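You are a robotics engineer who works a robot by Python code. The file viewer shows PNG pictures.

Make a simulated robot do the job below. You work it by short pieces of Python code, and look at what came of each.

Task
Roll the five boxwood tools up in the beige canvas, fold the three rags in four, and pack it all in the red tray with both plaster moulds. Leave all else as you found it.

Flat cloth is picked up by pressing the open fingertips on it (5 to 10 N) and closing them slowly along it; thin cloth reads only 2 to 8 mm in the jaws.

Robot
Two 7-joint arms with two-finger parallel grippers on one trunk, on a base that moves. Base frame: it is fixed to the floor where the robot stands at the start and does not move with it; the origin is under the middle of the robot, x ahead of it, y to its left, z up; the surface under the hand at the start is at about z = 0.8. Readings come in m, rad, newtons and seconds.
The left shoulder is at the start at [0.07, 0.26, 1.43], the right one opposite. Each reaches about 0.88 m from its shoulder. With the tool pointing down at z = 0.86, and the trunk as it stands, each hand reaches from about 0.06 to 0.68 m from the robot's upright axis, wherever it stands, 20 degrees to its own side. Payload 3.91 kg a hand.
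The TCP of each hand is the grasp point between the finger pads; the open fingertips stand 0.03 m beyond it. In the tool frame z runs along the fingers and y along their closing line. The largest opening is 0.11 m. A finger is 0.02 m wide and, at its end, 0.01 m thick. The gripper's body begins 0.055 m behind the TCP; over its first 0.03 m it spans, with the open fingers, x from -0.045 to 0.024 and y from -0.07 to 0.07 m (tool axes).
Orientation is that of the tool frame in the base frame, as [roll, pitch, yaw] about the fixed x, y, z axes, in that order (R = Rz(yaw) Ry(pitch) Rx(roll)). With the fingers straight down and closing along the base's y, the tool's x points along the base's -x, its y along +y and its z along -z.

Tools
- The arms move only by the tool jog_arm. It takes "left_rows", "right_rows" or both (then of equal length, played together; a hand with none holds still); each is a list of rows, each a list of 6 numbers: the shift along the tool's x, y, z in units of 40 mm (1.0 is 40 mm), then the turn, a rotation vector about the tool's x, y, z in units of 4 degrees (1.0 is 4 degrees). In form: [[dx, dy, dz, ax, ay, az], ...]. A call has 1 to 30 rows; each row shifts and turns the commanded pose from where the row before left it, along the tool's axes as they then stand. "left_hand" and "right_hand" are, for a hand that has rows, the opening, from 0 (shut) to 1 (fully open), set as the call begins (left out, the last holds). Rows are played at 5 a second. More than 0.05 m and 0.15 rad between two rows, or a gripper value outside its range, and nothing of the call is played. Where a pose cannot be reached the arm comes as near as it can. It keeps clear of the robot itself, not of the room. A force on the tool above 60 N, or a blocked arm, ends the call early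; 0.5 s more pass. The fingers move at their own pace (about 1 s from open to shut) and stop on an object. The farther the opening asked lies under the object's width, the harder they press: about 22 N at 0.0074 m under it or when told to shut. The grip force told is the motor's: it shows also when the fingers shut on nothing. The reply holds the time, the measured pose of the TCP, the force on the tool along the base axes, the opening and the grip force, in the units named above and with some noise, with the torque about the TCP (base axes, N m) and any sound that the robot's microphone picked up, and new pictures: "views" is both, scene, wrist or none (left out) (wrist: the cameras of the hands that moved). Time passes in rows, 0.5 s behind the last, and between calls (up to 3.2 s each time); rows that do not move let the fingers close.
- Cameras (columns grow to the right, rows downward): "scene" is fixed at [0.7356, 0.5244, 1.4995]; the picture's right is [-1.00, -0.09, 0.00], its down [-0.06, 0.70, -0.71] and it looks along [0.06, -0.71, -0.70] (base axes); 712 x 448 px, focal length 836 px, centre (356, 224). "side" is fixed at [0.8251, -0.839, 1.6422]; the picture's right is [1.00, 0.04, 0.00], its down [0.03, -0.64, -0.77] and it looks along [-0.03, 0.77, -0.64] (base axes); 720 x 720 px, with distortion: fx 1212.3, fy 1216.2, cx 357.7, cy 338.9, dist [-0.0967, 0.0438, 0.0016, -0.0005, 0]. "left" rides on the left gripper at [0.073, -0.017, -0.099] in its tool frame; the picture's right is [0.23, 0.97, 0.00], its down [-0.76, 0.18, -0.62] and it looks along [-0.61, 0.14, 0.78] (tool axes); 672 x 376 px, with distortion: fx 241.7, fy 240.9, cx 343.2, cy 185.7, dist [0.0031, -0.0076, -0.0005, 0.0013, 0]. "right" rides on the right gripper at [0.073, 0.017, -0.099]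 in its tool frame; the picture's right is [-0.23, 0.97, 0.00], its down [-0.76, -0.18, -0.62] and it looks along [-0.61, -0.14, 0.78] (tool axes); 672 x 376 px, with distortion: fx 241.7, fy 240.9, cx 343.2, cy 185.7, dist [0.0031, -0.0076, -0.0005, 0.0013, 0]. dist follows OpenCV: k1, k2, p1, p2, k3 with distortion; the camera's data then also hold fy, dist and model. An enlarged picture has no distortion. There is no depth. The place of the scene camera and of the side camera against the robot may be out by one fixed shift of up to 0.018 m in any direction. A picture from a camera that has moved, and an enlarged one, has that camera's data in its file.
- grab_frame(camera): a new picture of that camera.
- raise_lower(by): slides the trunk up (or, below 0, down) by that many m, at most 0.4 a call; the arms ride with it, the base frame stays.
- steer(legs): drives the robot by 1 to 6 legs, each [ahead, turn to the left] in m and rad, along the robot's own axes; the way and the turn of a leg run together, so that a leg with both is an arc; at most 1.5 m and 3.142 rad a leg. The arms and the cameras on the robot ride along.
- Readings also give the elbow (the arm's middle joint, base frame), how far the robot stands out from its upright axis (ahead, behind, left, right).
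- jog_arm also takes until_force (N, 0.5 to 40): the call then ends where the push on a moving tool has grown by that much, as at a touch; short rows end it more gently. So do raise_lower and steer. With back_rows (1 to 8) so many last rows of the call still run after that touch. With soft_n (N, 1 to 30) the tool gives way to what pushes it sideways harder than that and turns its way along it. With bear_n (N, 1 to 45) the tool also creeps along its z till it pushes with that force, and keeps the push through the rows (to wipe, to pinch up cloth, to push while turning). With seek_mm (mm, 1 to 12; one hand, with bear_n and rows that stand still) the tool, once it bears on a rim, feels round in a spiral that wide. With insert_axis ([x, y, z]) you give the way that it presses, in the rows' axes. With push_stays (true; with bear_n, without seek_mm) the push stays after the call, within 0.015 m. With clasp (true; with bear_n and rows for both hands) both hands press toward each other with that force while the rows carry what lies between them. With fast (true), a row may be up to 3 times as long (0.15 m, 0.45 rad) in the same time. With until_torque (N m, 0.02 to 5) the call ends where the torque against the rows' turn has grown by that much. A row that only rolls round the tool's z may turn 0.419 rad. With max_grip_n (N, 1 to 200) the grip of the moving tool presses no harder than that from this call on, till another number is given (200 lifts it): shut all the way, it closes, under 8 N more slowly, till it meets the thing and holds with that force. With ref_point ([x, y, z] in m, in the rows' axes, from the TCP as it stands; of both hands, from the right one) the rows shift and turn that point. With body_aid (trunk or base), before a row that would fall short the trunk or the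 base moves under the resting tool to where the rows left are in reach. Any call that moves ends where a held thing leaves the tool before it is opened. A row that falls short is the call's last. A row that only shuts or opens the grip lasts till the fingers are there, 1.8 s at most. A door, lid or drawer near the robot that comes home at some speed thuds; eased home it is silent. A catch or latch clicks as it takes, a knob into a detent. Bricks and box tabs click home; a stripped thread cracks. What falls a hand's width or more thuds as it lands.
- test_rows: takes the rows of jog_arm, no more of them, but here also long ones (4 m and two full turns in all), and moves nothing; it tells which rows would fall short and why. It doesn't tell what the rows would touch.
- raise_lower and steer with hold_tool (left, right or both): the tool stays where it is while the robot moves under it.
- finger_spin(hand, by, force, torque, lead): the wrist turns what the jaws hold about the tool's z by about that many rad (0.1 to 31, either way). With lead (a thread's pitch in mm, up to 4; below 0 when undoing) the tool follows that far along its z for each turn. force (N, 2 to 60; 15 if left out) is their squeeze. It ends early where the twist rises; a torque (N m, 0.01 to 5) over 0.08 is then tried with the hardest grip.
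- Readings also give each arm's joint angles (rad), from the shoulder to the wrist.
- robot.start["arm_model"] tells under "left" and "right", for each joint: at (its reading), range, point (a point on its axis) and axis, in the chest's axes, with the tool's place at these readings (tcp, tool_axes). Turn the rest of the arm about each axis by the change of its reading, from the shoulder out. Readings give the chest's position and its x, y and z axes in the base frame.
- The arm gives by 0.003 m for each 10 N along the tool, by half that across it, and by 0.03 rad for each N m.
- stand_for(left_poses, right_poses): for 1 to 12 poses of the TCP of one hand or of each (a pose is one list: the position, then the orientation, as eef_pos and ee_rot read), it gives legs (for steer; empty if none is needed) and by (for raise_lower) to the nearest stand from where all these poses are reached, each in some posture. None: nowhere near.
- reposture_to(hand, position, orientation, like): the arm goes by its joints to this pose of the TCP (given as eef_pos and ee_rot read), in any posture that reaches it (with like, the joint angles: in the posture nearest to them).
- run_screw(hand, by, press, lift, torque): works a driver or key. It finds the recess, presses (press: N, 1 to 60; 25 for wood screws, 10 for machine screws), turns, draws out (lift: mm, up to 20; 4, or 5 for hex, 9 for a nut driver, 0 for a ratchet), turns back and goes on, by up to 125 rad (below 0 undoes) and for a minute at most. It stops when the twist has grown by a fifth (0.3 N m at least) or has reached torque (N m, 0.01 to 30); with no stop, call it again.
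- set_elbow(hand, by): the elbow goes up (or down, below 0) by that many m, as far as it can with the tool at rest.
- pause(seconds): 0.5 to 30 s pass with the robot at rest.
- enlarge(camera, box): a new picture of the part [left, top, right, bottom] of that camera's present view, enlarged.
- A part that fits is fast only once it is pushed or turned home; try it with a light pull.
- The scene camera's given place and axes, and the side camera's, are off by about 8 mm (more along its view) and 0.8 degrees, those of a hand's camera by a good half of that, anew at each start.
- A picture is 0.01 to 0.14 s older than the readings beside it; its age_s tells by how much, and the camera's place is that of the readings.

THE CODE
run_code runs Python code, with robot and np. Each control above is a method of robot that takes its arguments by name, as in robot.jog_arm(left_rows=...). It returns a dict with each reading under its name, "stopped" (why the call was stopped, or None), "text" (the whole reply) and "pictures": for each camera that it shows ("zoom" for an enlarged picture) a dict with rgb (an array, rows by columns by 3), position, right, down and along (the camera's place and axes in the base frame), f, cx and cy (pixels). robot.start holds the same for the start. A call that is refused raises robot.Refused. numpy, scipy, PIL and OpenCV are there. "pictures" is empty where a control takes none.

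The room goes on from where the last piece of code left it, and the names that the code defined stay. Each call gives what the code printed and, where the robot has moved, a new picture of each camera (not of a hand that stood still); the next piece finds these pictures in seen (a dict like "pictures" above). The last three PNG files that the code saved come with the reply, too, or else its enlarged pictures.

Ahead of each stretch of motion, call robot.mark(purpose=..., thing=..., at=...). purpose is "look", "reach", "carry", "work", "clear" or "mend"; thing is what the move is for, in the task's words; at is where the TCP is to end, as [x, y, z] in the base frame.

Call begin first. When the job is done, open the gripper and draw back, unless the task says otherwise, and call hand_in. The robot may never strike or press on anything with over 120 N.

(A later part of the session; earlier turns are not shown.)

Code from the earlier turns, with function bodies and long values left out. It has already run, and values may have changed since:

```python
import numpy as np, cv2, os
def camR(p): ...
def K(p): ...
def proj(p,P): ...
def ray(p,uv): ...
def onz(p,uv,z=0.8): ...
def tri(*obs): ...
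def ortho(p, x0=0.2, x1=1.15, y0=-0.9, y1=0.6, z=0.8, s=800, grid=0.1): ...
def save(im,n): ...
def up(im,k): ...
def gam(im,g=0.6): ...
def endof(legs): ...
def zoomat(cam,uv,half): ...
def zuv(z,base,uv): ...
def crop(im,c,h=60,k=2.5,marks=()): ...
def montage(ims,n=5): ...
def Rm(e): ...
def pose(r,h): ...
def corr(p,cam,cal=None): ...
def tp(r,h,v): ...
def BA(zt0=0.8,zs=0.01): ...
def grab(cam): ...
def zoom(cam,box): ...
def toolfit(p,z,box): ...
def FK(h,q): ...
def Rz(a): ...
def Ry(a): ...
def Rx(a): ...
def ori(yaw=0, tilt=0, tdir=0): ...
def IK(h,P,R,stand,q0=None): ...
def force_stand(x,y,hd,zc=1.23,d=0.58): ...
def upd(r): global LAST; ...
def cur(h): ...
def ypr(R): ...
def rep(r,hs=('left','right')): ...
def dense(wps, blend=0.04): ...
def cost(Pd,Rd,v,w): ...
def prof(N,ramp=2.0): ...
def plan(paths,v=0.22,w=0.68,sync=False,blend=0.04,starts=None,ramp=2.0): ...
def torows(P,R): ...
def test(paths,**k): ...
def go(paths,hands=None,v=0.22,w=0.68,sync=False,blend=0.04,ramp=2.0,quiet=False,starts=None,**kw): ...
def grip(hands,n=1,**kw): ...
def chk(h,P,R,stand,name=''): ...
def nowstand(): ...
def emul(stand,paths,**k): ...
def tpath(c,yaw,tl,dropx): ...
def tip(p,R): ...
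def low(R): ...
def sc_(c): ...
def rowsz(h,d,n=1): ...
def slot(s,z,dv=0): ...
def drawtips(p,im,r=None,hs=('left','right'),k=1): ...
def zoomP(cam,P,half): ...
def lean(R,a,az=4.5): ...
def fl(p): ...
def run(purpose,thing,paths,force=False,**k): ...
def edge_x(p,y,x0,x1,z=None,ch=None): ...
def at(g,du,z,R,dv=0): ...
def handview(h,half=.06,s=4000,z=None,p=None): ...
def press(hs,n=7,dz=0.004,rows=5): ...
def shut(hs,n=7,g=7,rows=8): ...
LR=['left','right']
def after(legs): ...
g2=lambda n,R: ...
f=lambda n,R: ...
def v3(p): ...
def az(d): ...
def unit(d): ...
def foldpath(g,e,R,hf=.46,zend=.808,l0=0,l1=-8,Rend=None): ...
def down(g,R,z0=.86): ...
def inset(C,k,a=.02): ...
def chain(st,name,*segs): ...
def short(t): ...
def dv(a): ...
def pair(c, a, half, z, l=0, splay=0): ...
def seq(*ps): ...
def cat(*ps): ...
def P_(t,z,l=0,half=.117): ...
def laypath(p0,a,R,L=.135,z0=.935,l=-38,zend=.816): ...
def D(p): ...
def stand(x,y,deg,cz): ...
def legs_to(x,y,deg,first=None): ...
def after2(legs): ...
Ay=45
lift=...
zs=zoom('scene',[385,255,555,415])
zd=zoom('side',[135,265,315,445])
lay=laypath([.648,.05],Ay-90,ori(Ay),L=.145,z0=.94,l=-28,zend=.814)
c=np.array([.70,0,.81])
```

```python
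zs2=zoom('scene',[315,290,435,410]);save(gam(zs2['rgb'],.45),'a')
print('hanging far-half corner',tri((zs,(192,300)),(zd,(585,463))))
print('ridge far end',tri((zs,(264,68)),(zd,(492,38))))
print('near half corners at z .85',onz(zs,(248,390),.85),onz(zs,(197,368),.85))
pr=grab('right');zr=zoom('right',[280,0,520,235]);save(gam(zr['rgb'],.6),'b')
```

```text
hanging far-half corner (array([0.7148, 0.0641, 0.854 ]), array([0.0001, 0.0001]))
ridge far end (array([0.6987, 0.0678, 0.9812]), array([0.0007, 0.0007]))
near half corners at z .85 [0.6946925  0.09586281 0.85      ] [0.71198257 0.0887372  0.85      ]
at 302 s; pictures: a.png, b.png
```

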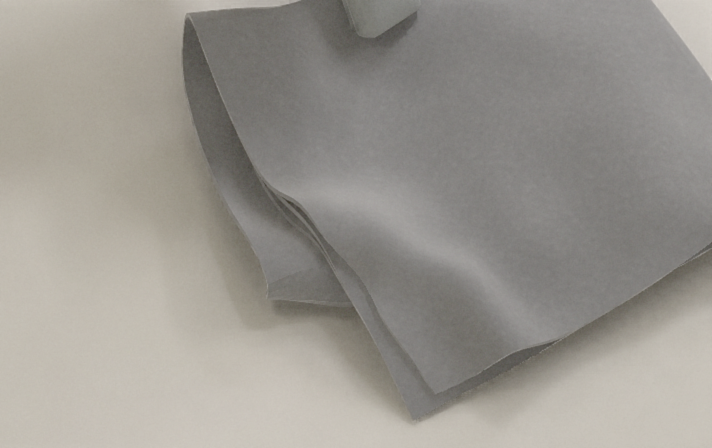

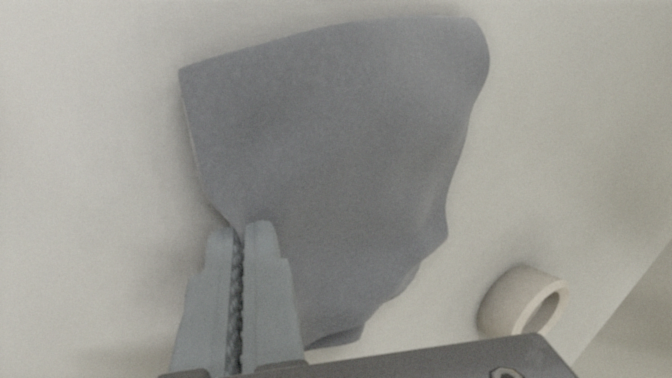

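```python
P,R=cur('right')
robot.mark(purpose='clear',thing='grey rag',at=fl(P-R[:,2]*.06))
grip({'right':.028},1)
run('clear','grey rag',{'right':[(P-R[:,2]*.02+dv(-45)*.012,R),(P-R[:,2]*.06+dv(-45)*.015,R),tip([.70,-.16,.95],ori(60)),tip([.62,-.28,.98],ori(85))]},v=.2)
zs=zoom('scene',[310,240,520,420]);zd=zoom('side',[170,400,370,570])
save(gam(zs['rgb'],.55),'a');save(gam(zd['rgb'],.6),'b')
```

```text
t 302.4 stopped: None base [0.2898, -0.0202, 0.41] chest z 1.3513
  right [ 0.7612 -0.0624  0.8404] yaw,tilt 45.0 27.6 F [0.3, -0.2, 0.2] open 0.0278 grip 0.1 elb [0.798, -0.335, 1.216] q [ 1.14  0.73 -1.9   1.63 -0.74  0.08  2.01]
  * right joints allow a turn about the tool's z of: [1.047, -5.236]
test 12 rows: right hand would fall short: row 9, 10, 11, 12 (row 9: joint 3, 4 at its end (1 is at the shoulder); short by 0.033 m and 0.087 rad; the last pose is in reach with the trunk moved by -0.4 m; with body_aid the robot looks for a place from which the rows are in reach)
Traceback (most recent call last):
  File "code121", line 4, in <module>
    run('clear','grey rag',{'right':[(P-R[:,2]*.02+dv(-45)*.012,R),(P-R[:,2]*.06+dv(-45)*.015,R),tip([.70,-.16,.95],ori(60)),tip([.62,-.28,.98],ori(85))]},v=.2)
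    ~~~^^^^^^^^^^^^^^^^^^^^^^^^^^^^^^^^^^^^^^^^^^^^^^^^^^^^^^^^^^^^^^^^^^^^^^^^^^^^^^^^^^^^^^^^^^^^^^^^^^^^^^^^^^^^^^^^^^^^^^^^^^^^^^^^^^^^^^^^^^^^^^^^^^^^^^^^^
  File "code27", line 4, in run
    if 'every row' not in t and not force: raise RuntimeError('not in reach')
                                           ^^^^^^^^^^^^^^^^^^^^^^^^^^^^^^^^^^
RuntimeError: not in reach
at 302 s; pictures: scene, right, side
```

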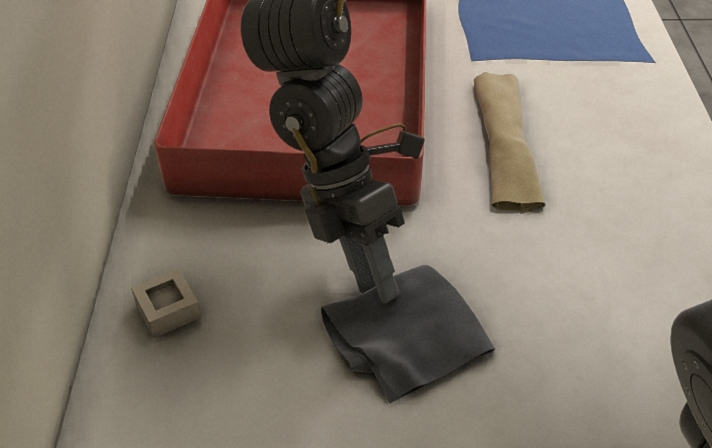

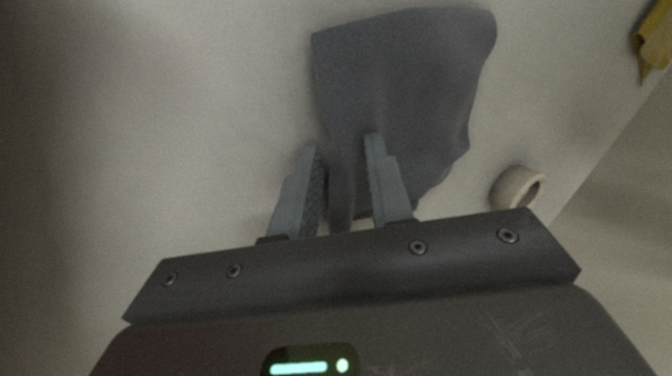

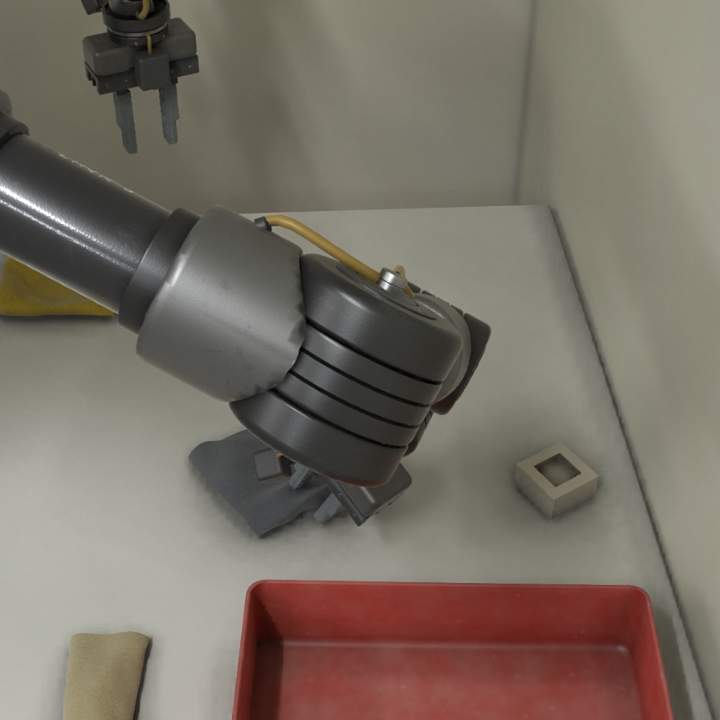

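```python
BL=np.array([[.373,-.545],[.649,-.524],[.670,-.792],[.393,-.813]]);cb=v3(BL.mean(0));Ab=4.4;db=dv(Ab);hb=.114
def pairlay(c,a,half,L,z0,l,zend):
    c=v3(c);d=dv(a)
    return seq(pair(c,a,half,z0,l*.5),pair(c-d*.3*L,a,half,z0-.025,l*.8),pair(c-d*.62*L,a,half,(z0+zend)/2-.012,l),pair(c-d*L,a,half,zend,l))
b1=cat(seq(pair(cb,Ab,hb,.9),pair(cb,Ab,hb,.80),pair(cb+.03*db,Ab,hb,.88),pair(cb+.11*db,Ab,hb,.945)),pairlay(cb+.11*db,Ab,hb,.16,.93,25,.814))
def starts_for(st,z=.95):
    n=nowstand();M=Rz(n[2]-st[2]);p=pair(cb,Ab,hb,z)
    return {h:(M@(p[h][0]-[st[0],st[1],st[3]])+[n[0],n[1],n[3]],M@p[h][1]) for h in LR}
P,R=cur('right')
for st in [(0.2,-.35,-28,1.351),(0.17,-.36,-28,1.351),(0.17,-.38,-22,1.351)]:
    s0=starts_for(st);n=nowstand();M=Rz(n[2]-st[2]);T=lambda w:(M@(np.array(w[0])-[st[0],st[1],st[3]])+[n[0],n[1],n[3]],M@w[1])
    print(st,{h:(s0[h][0].round(3),ypr(s0[h][1])) for h in LR})
    test({'right':[(P-R[:,2]*.06+dv(-45)*.015,R),s0['right']]+[T(w) for w in b1['right']],'left':[cur('left'),s0['left']]+[T(w) for w in b1['left']]},sync=True)
```

```text
(0.2, -0.35, -28, 1.351) {'left': (array([0.645, 0.097, 0.98 ]), (np.float64(-33.9), np.float64(0.0))), 'right': (array([ 0.834, -0.03 ,  0.98 ]), (np.float64(146.1), np.float64(0.0)))}
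test 30 rows: left hand would fall short: row 28, 29, 30 (row 28: joint 2, 5 at its end (1 is at the shoulder); short by 0.039 m and 0.017 rad; another posture of the arm reaches the last pose; with body_aid the robot looks for a place from which the rows are in reach)
(0.17, -0.36, -28, 1.351) {'left': (array([0.656, 0.127, 0.98 ]), (np.float64(-33.9), np.float64(0.0))), 'right': (array([ 0.845, -0.   ,  0.98 ]), (np.float64(146.1), np.float64(0.0)))}
test 30 rows: left hand would fall short: row 29, 30 (row 29: the arm would meet the robot's body; short by 0.028 m and 0.0 rad; another posture of the arm reaches the last pose; with body_aid the robot looks for a place from which the rows are in reach)
(0.17, -0.38, -22, 1.351) {'left': (array([0.655, 0.102, 0.98 ]), (np.float64(-39.9), np.float64(0.0))), 'right': (array([ 0.83 , -0.044,  0.98 ]), (np.float64(140.1), np.float64(0.0)))}
test 29 rows: left hand would fall short: row 27, 28, 29 (row 27: joint 2, 5 at its end (1 is at the shoulder); short by 0.018 m and 0.017 rad; another posture of the arm reaches the last pose; with body_aid the robot looks for a place from which the rows are in reach)
at 302 s; pictures: scene, side
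```

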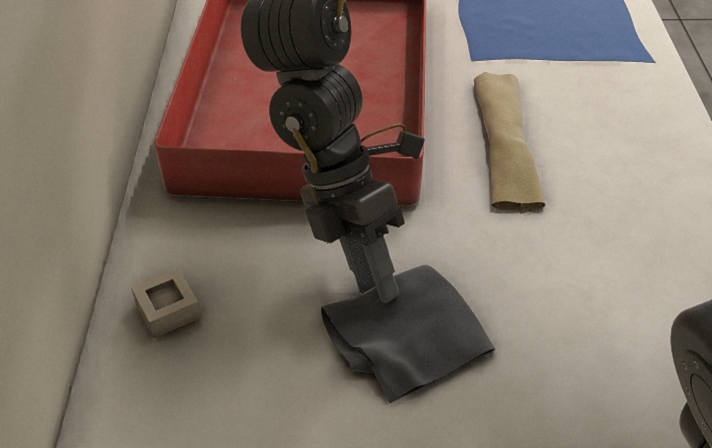

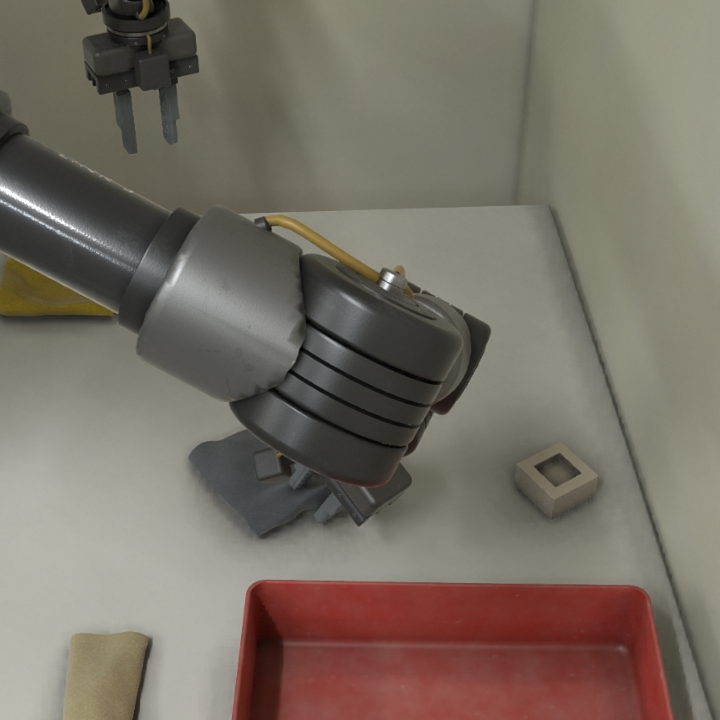

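```python
b1=cat(seq(pair(cb,Ab,hb,.9),pair(cb,Ab,hb,.80),pair(cb+.03*db,Ab,hb,.88),pair(cb+.13*db,Ab,hb,.945)),pairlay(cb+.13*db,Ab,hb,.155,.93,22,.814))
for st in [(0.14,-.36,-28,1.351),(0.14,-.40,-24,1.351),(0.15,-.38,-30,1.351),(0.12,-.42,-20,1.351)]:
    s0=starts_for(st);n=nowstand();M=Rz(n[2]-st[2]);T=lambda w:(M@(np.array(w[0])-[st[0],st[1],st[3]])+[n[0],n[1],n[3]],M@w[1])
    print(st,{h:(s0[h][0].round(3),ypr(s0[h][1])) for h in LR})
    test({'right':[(P-R[:,2]*.06+dv(-45)*.015,R),s0['right']]+[T(w) for w in b1['right']],'left':[cur('left'),s0['left']]+[T(w) for w in b1['left']]},sync=True)
```

```text
(0.14, -0.36, -28, 1.351) {'left': (array([0.674, 0.151, 0.98 ]), (np.float64(-33.9), np.float64(0.0))), 'right': (array([0.864, 0.023, 0.98 ]), (np.float64(146.1), np.float64(0.0)))}
test 30 rows: every row is in reach
(0.14, -0.4, -24, 1.351) {'left': (array([0.656, 0.15 , 0.98 ]), (np.float64(-37.9), np.float64(0.0))), 'right': (array([0.836, 0.01 , 0.98 ]), (np.float64(142.1), np.float64(0.0)))}
test 29 rows: every row is in reach
(0.15, -0.38, -30, 1.351) {'left': (array([0.646, 0.168, 0.98 ]), (np.float64(-31.9), np.float64(0.0))), 'right': (array([0.84 , 0.047, 0.98 ]), (np.float64(148.1), np.float64(0.0)))}
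test 30 rows: every row is in reach
(0.12, -0.42, -20, 1.351) {'left': (array([0.667, 0.153, 0.98 ]), (np.float64(-41.9), np.float64(0.0))), 'right': (array([0.837, 0.   , 0.98 ]), (np.float64(138.1), np.float64(0.0)))}
test 29 rows: every row is in reach
at 302 s; pictures: scene, side
```

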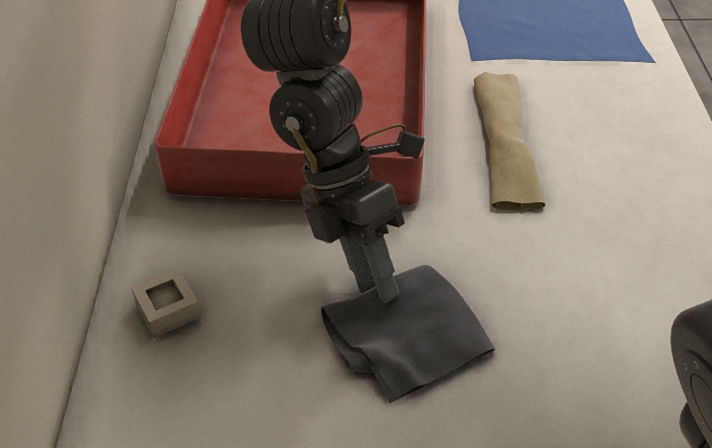

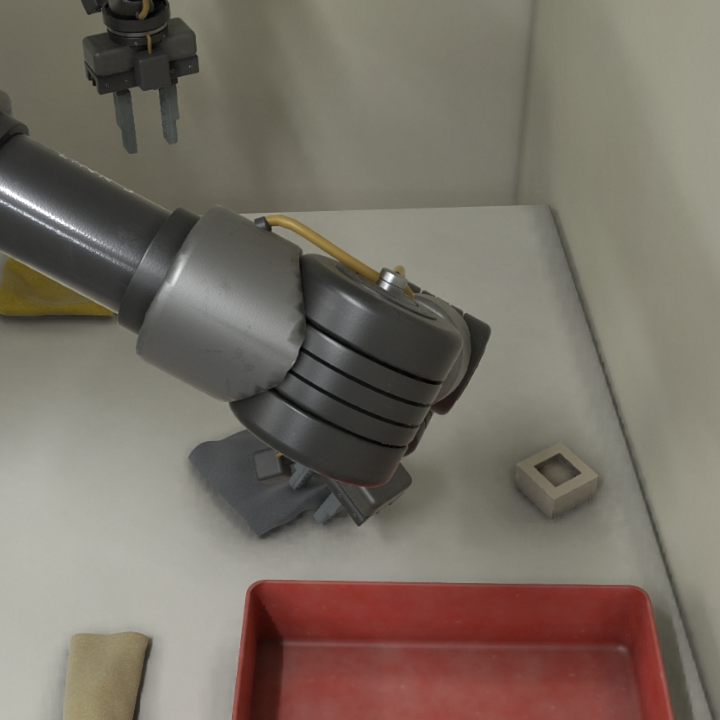

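```python
legs=[[-0.21,0.95],[-0.197,0],[0,-1.85]];st=after2(legs);print(st)
s0=starts_for(st)
run('clear','grey rag',{'right':[(P-R[:,2]*.02+dv(-45)*.012,R),(P-R[:,2]*.06+dv(-45)*.015,R),s0['right']],'left':[s0['left']]},hands={'left':.04},v=.2)
robot.mark(purpose='reach',thing='blue rag',at=fl(pair(cb,Ab,hb,.95)['right'][0]))
r=upd(robot.steer(legs=legs));rep(r)
zs=zoom('scene',[310,240,520,420]);zd=zoom('side',[170,400,370,570])
save(gam(zs['rgb'],.55),'a');save(gam(zd['rgb'],.6),'b')
save(gam(montage([ortho(grab(h),.33,.73,-.88,-.45,.801,1500,.02) for h in LR],2),.7),'c')
```

```text
(np.float64(0.12237637372353881), np.float64(-0.37047006325647225), np.float64(-27.88761193914789), 1.3513)
test 17 rows: every row is in reach
t 306.3 stopped: None base [0.2898, -0.0202, 0.41] chest z 1.3532
  right [0.8673 0.0416 0.9805] yaw,tilt 145.8 0.2 F [-0.2, 0.0, 0.0] open 0.0278 grip 0.2 elb [0.831, -0.158, 1.37] q [ 1.66  0.29 -2.18  1.52 -0.99  0.12  0.68]
  left [0.6782 0.1703 0.9797] yaw,tilt -34.1 0.3 F [0.4, -0.1, 0.4] open 0.0396 grip 0.0 elb [0.606, 0.375, 1.331] q [ 1.54  0.01 -1.94  1.75 -1.22 -0.1   2.29]
  * left joints allow a turn about the tool's z of: [5.411, -0.698] | right joints allow a turn about the tool's z of: [2.443, -3.84]
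t 314.8 stopped: None base [0.118, -0.3694, -0.487] chest z 1.3532
  left [ 0.5086 -0.5562  0.9801] yaw,tilt -85.9 0.2 F [0.3, -0.3, 0.2] open 0.0396 grip 0.0 elb [0.625, -0.373, 1.331] q [ 1.54  0.01 -1.94  1.75 -1.22 -0.1   2.29]
  right [ 0.5246 -0.7845  0.9805] yaw,tilt 94.1 0.2 F [0.1, 0.1, 0.2] open 0.0278 grip 0.0 elb [0.345, -0.88, 1.369] q [ 1.66  0.29 -2.17  1.52 -1.    0.12  0.68]
at 315 s; pictures: scene, right, left, side, a.png, b.png, c.png
```

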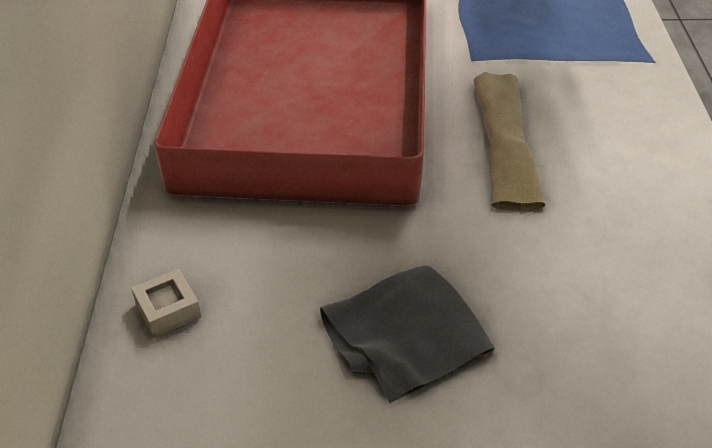

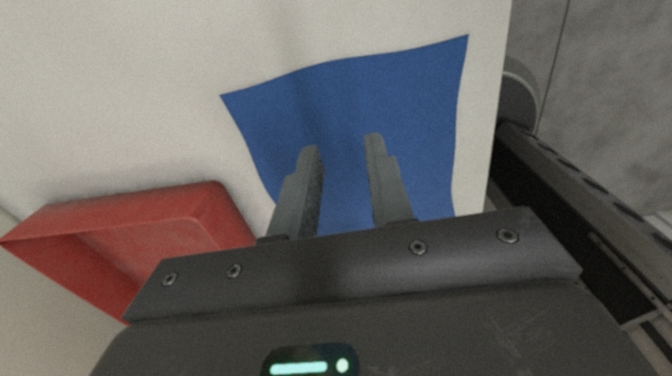

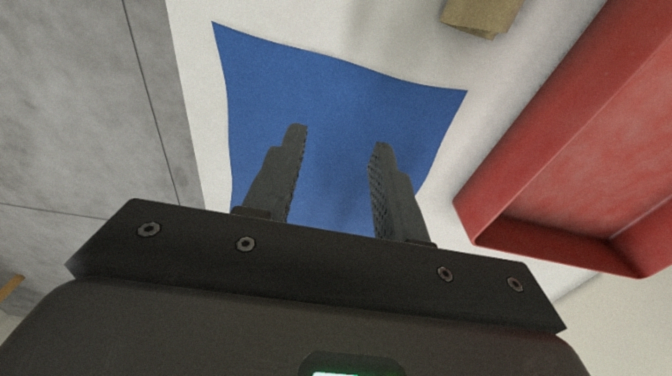

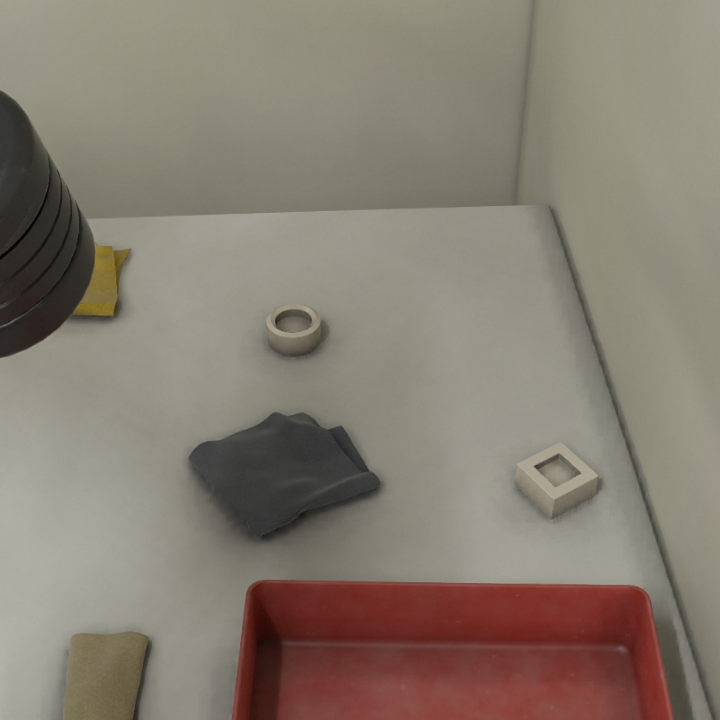

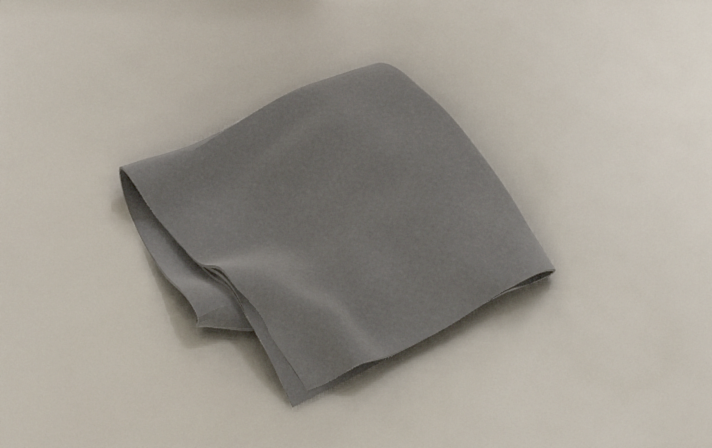

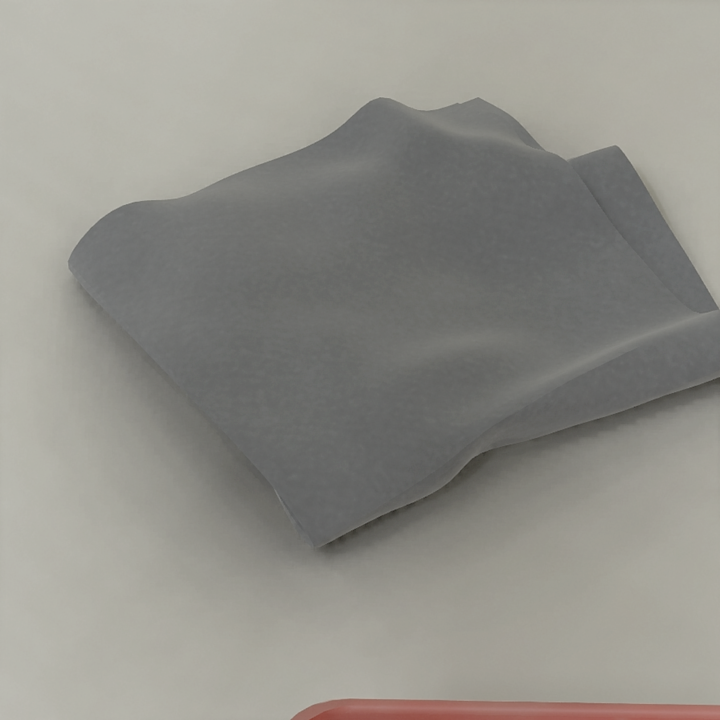

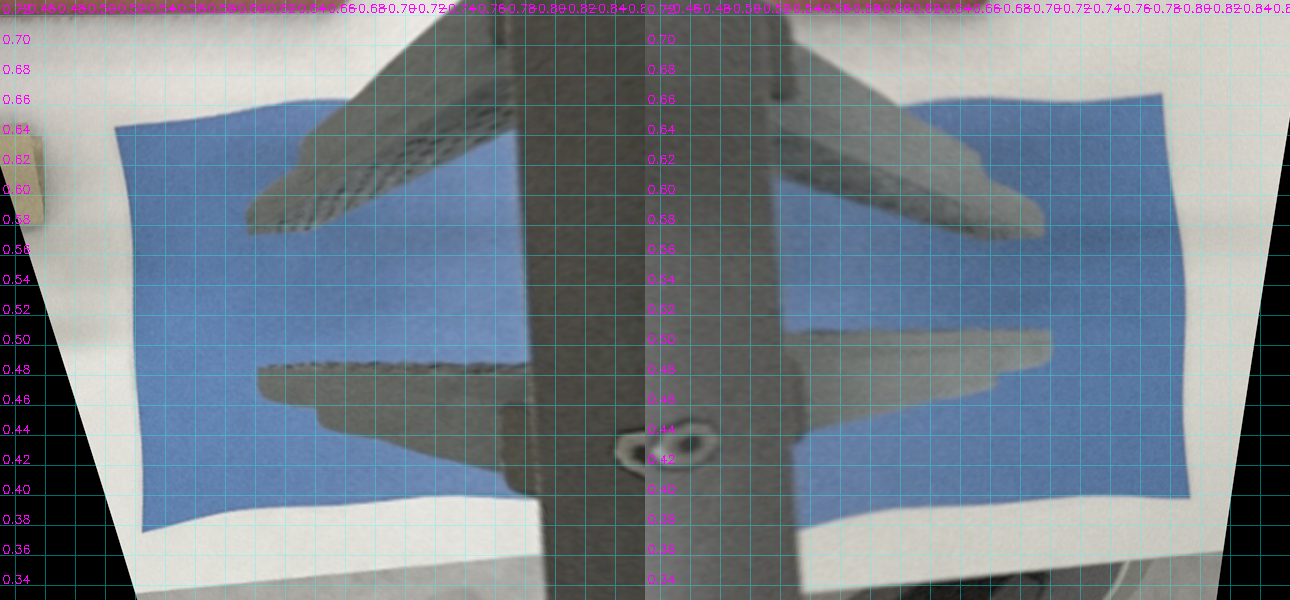

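```python
pl=grab('left');pr=grab('right')
BL=np.array([onz(pl,(212,21),.801),onz(pl,(467,90),.801),onz(pr,(219,95),.801),onz(pr,(468,34),.801)]);print(BL.round(4))
ml=v3(((BL[0]+BL[1])/2)[:2]);mr=v3(((BL[2]+BL[3])/2)[:2]);Ab=az(ml-mr)-90;db=dv(Ab);print(ml,mr,Ab)
ml=ml+[0.001,-.003,0];mr=mr+[0,-.005,0]
cb=(ml+mr)/2;hb=np.linalg.norm(ml-mr)/2-.02;print(cb,hb)
run('reach','blue rag',seq(pair(cb,Ab,hb,.86),pair(cb,Ab,hb,.807)),hands={'left':.04,'right':.04},sync=True,v=.18)
save(gam(montage([handview(h,.06,4500) for h in LR],2),.7),'a')
```

```text
[[ 0.376  -0.5444  0.801 ]
 [ 0.6451 -0.526   0.801 ]
 [ 0.668  -0.794   0.801 ]
 [ 0.3981 -0.8129  0.801 ]]
[ 0.51056778 -0.53520165  0.        ] [ 0.53301978 -0.80342716  0.        ] 4.784827773467583
[ 0.52229378 -0.6733144   0.        ] 0.11553782643288173
test 6 rows: every row is in reach
t 316.5 stopped: None base [0.118, -0.3694, -0.485] chest z 1.3523
  left [ 0.5124 -0.5579  0.837 ] yaw,tilt -85.3 0.2 F [0.1, -0.2, 0.4] open 0.0396 grip 0.1 elb [0.596, -0.38, 1.229] q [ 1.28 -0.04 -2.1   1.4  -1.02 -0.21  2.04]
  right [ 0.5319 -0.788   0.8367] yaw,tilt 94.6 0.3 F [0.0, 0.0, -0.1] open 0.04 grip 0.0 elb [0.358, -0.843, 1.253] q [ 1.35  0.18 -2.22  1.13 -0.86  0.08  0.48]
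  * left joints allow a turn about the tool's z of: [5.236, -1.222] | right joints allow a turn about the tool's z of: [6.283, -3.665]
at 317 s; pictures: scene, right, left, side, a.png
```

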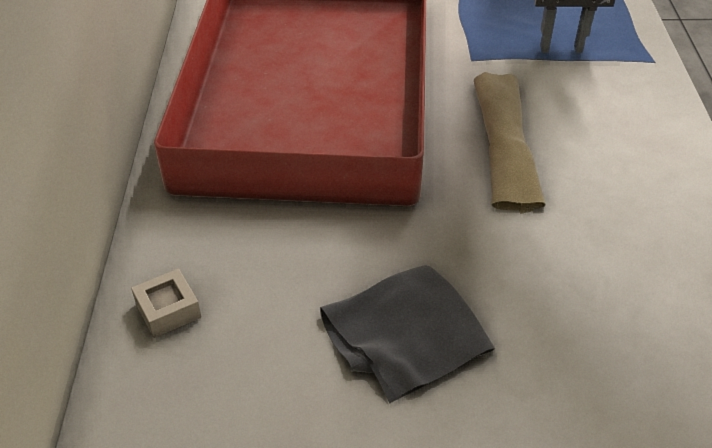

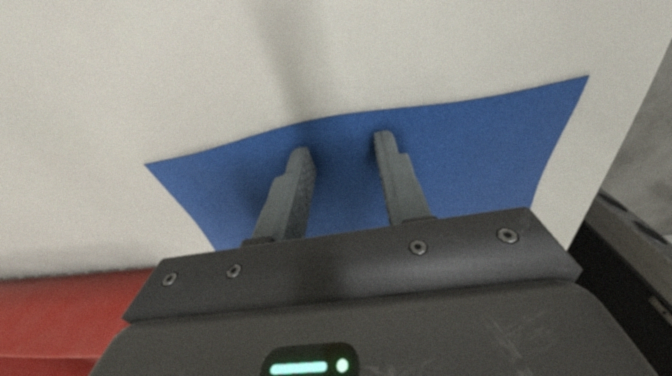

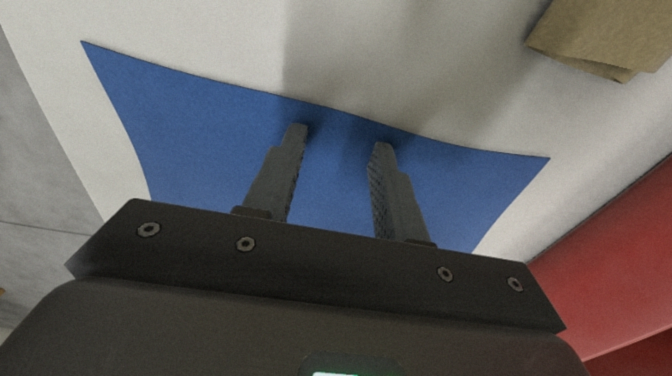

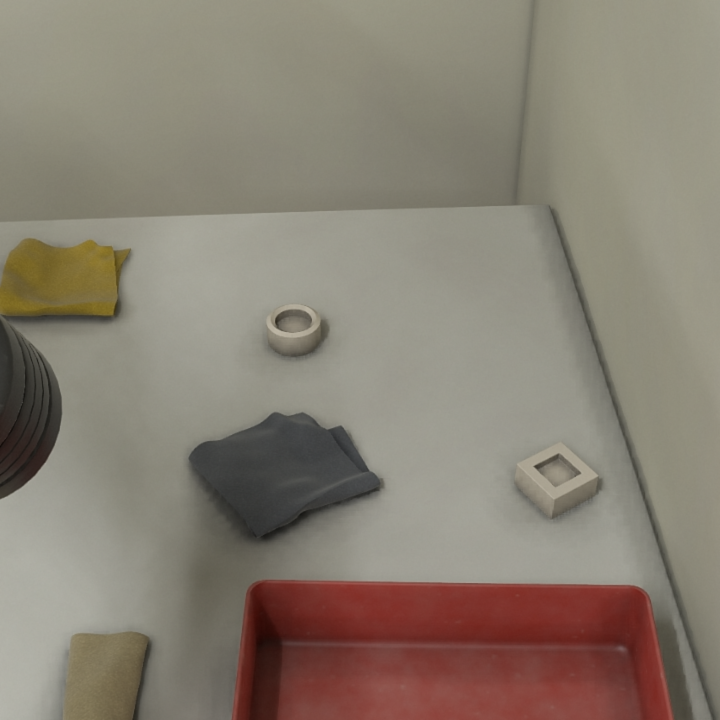

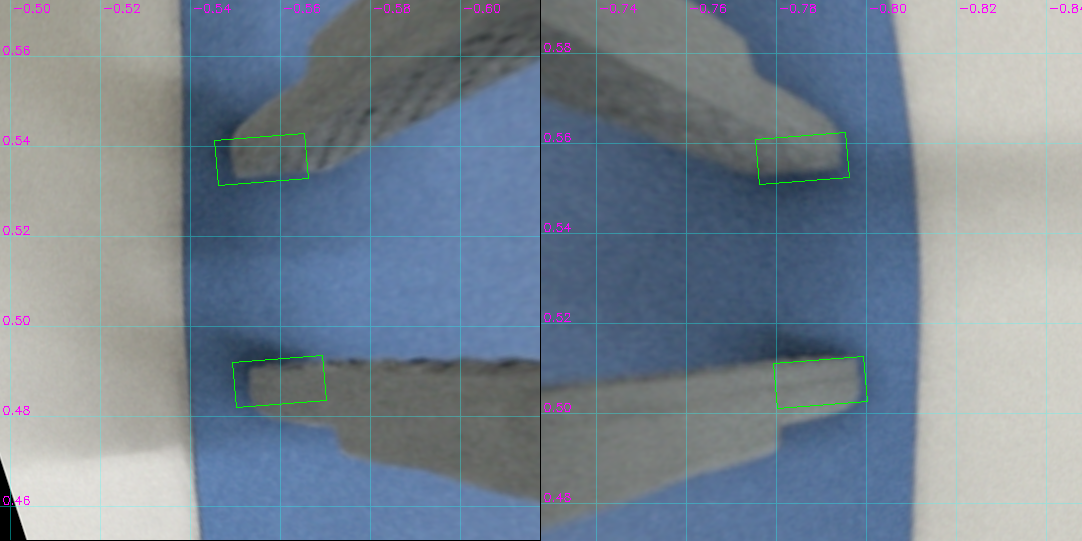

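```python
robot.mark(purpose='work',thing='blue rag',at=fl(cur('right')[0]-[0,0,.005]))
press(LR,dz=.005,rows=4); r=shut(LR,g=7.5,rows=3)
```

```text
t 317.7 stopped: None base [0.118, -0.3694, -0.485] chest z 1.3523
  left [ 0.5128 -0.5582  0.8315] yaw,tilt -85.3 0.2 F [0.7, 0.2, 8.1] open 0.0396 grip 0.1 elb [0.594, -0.38, 1.225] q [ 1.27 -0.05 -2.11  1.38 -1.01 -0.21  2.03]
  right [ 0.5322 -0.788   0.8316] yaw,tilt 94.6 0.2 F [0.0, -0.2, 7.9] open 0.04 grip 0.0 elb [0.359, -0.84, 1.248] q [ 1.34  0.17 -2.22  1.11 -0.86  0.07  0.47]
  * left joints allow a turn about the tool's z of: [5.236, -1.222] | right joints allow a turn about the tool's z of: [6.109, -3.665]
t 321.3 stopped: None base [0.118, -0.3694, -0.485] chest z 1.3523
  left [ 0.5128 -0.5583  0.8316] yaw,tilt -85.3 0.4 F [0.7, 0.0, 7.2] open 0.003 grip 7.7 elb [0.594, -0.38, 1.224] q [ 1.26 -0.05 -2.1   1.38 -1.01 -0.22  2.03]
  right [ 0.5313 -0.7877  0.8317] yaw,tilt 94.9 0.3 F [-0.3, 0.9, 7.3] open 0.003 grip 6.5 elb [0.357, -0.841, 1.248] q [ 1.34  0.18 -2.22  1.12 -0.85  0.07  0.46]
  * left joints allow a turn about the tool's z of: [5.236, -1.222] | right joints allow a turn about the tool's z of: [6.109, -3.665]
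at 321 s; pictures: scene, right, left, side
```

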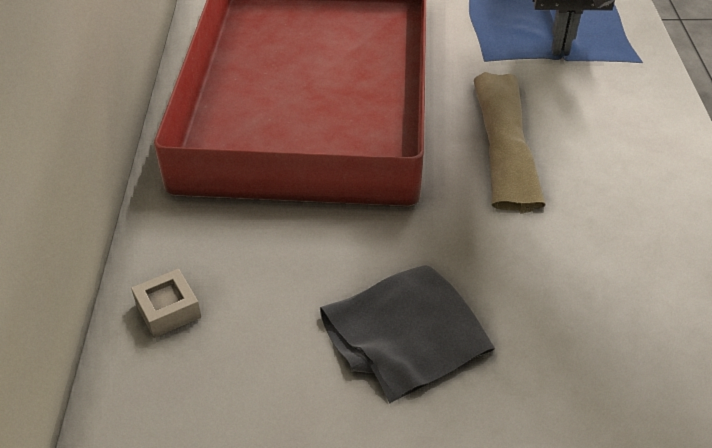

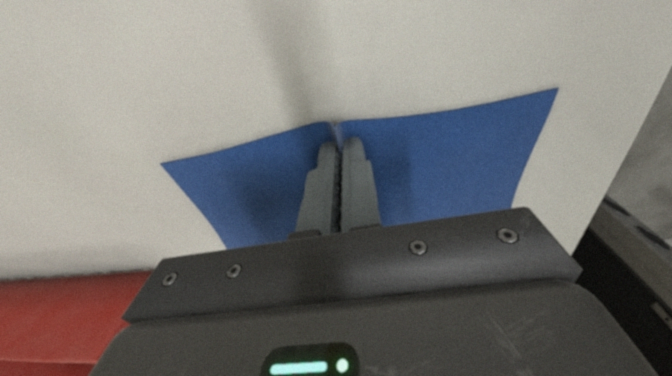

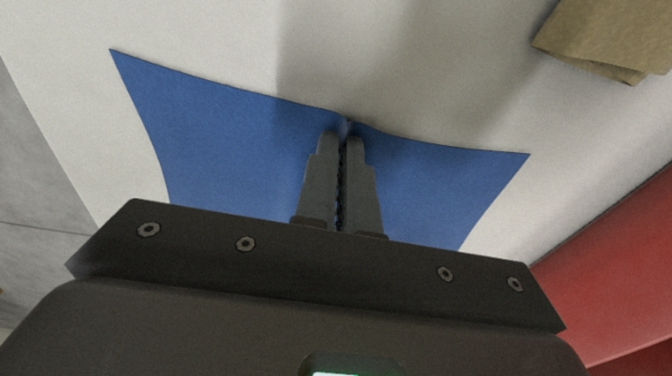

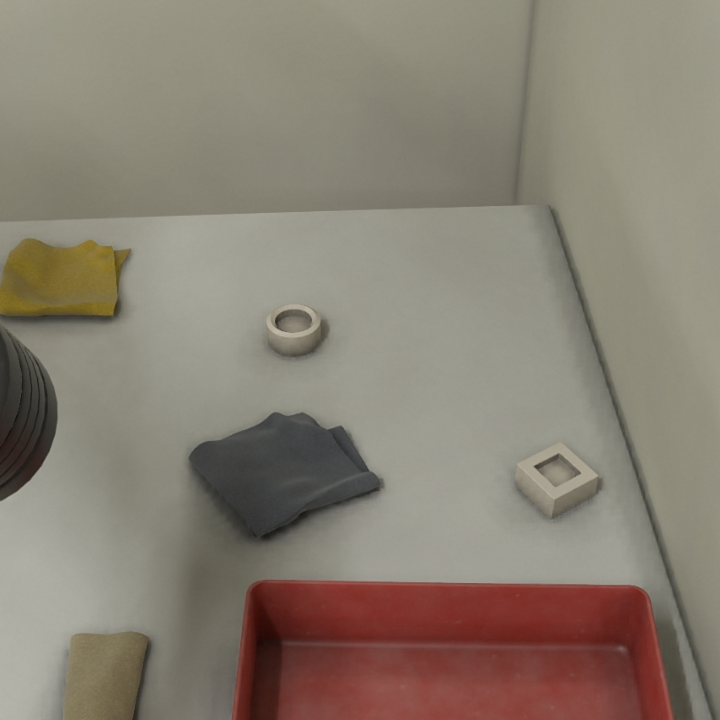

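```python
hb2=hb-.001
run('work','blue rag',seq(pair(cb+.005*db,Ab,hb2,.83),pair(cb+.04*db,Ab,hb2,.89),pair(cb+.10*db,Ab,hb2,.935,4),pair(cb+.13*db,Ab,hb2,.938,8)),sync=True,v=.16,hands={'left':0,'right':0},max_grip_n=12)
save(gam(zoom('scene',[400,0,600,125])['rgb'],.7),'a')
```

```text
test 8 rows: every row is in reach
t 323.4 stopped: None base [0.118, -0.3694, -0.485] chest z 1.3524
  left [ 0.6395 -0.548   0.9647] yaw,tilt -85.1 7.7 F [0.2, -0.7, 0.2] open 0.0026 grip 10.9 elb [0.64, -0.346, 1.333] q [ 1.56  0.09 -2.03  1.47 -1.16 -0.09  1.96]
  right [ 0.6592 -0.7773  0.9643] yaw,tilt 94.5 7.6 F [0.4, 0.5, -0.2] open 0.0026 grip 11.0 elb [0.401, -0.791, 1.317] q [ 1.52  0.01 -2.14  0.85 -0.96  0.28  0.4 ]
  * left joints allow a turn about the tool's z of: [5.236, -1.047] | right joints allow a turn about the tool's z of: [5.934, -3.665]
at 324 s; pictures: scene, right, left, side, a.png
```

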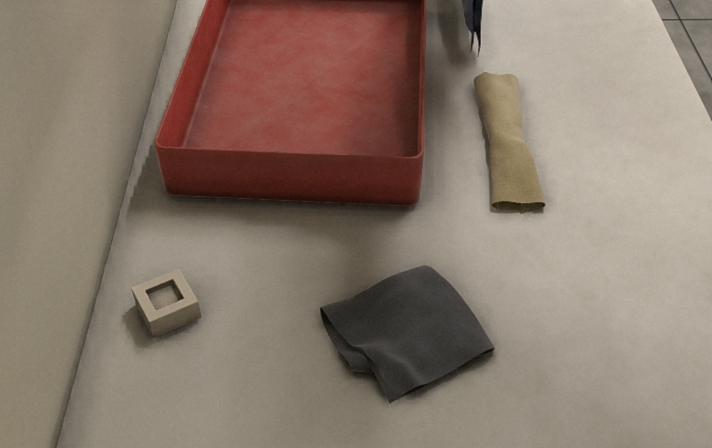

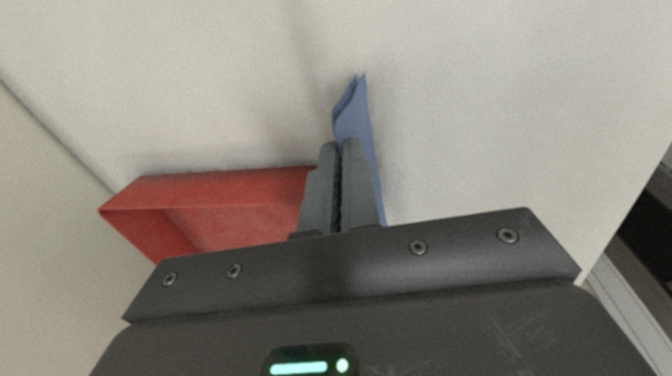

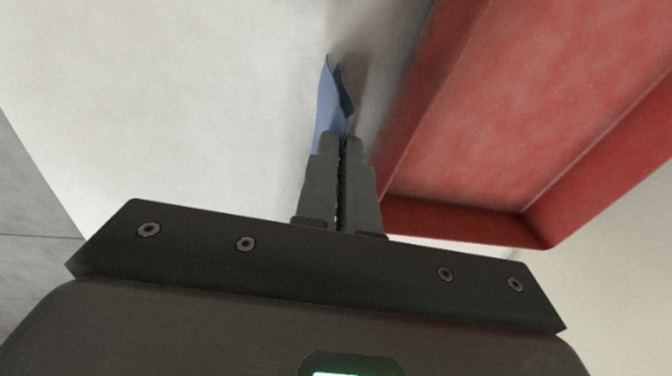

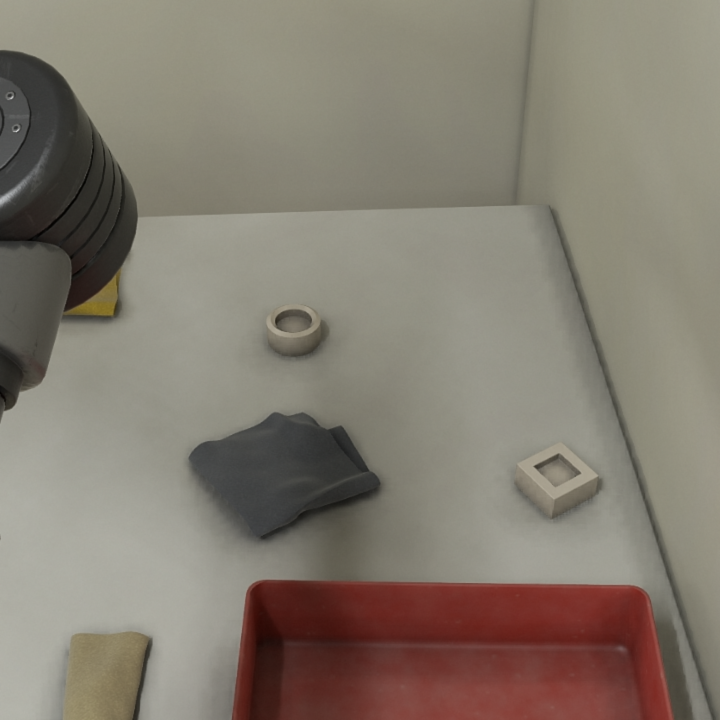

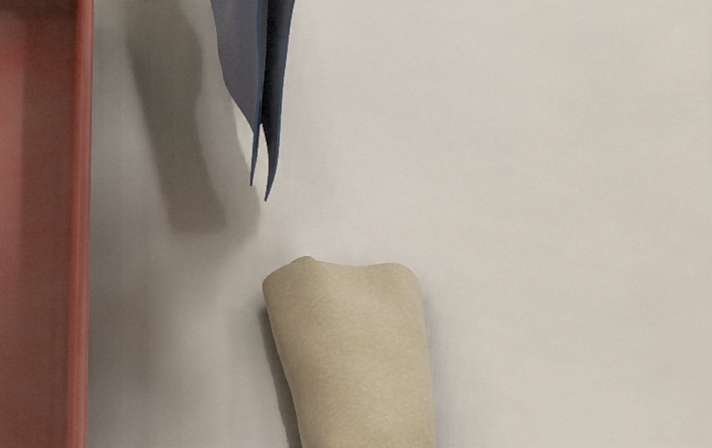

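```python
c1=cb+.13*db
P=seq(*[pair(c1-s*db,Ab,hb2,z,l) for s,z,l in [(.022,.92,12),(.06,.896,17),(.105,.856,22),(.155,.813,22)]])
run('work','blue rag',P,sync=True,v=.13)
save(gam(zoom('scene',[460,0,660,125])['rgb'],.7),'a')
save(gam(montage([ortho(grab(h),.42,.68,-.86,-.48,.803,1700,.02) for h in LR],2),.7),'b')
```

```text
test 10 rows: every row is in reach
t 327.5 stopped: None base [0.118, -0.3694, -0.485] chest z 1.3541
  left [ 0.4757 -0.5631  0.8406] yaw,tilt -85.4 21.8 F [-0.1, -0.2, -0.2] open 0.0026 grip 10.5 elb [0.528, -0.448, 1.22] q [ 1.24 -0.3  -2.22  1.43 -1.29 -0.51  2.45]
  right [ 0.495  -0.792   0.8399] yaw,tilt 94.8 22.1 F [0.1, 0.3, 0.0] open 0.0026 grip 10.4 elb [0.264, -0.93, 1.239] q [ 1.27  0.52 -2.13  1.58 -0.49 -0.42  0.34]
  * left joints allow a turn about the tool's z of: [5.585, -0.524] | right joints allow a turn about the tool's z of: [4.712, -3.491]
at 328 s; pictures: scene, right, left, side, a.png, b.png
```

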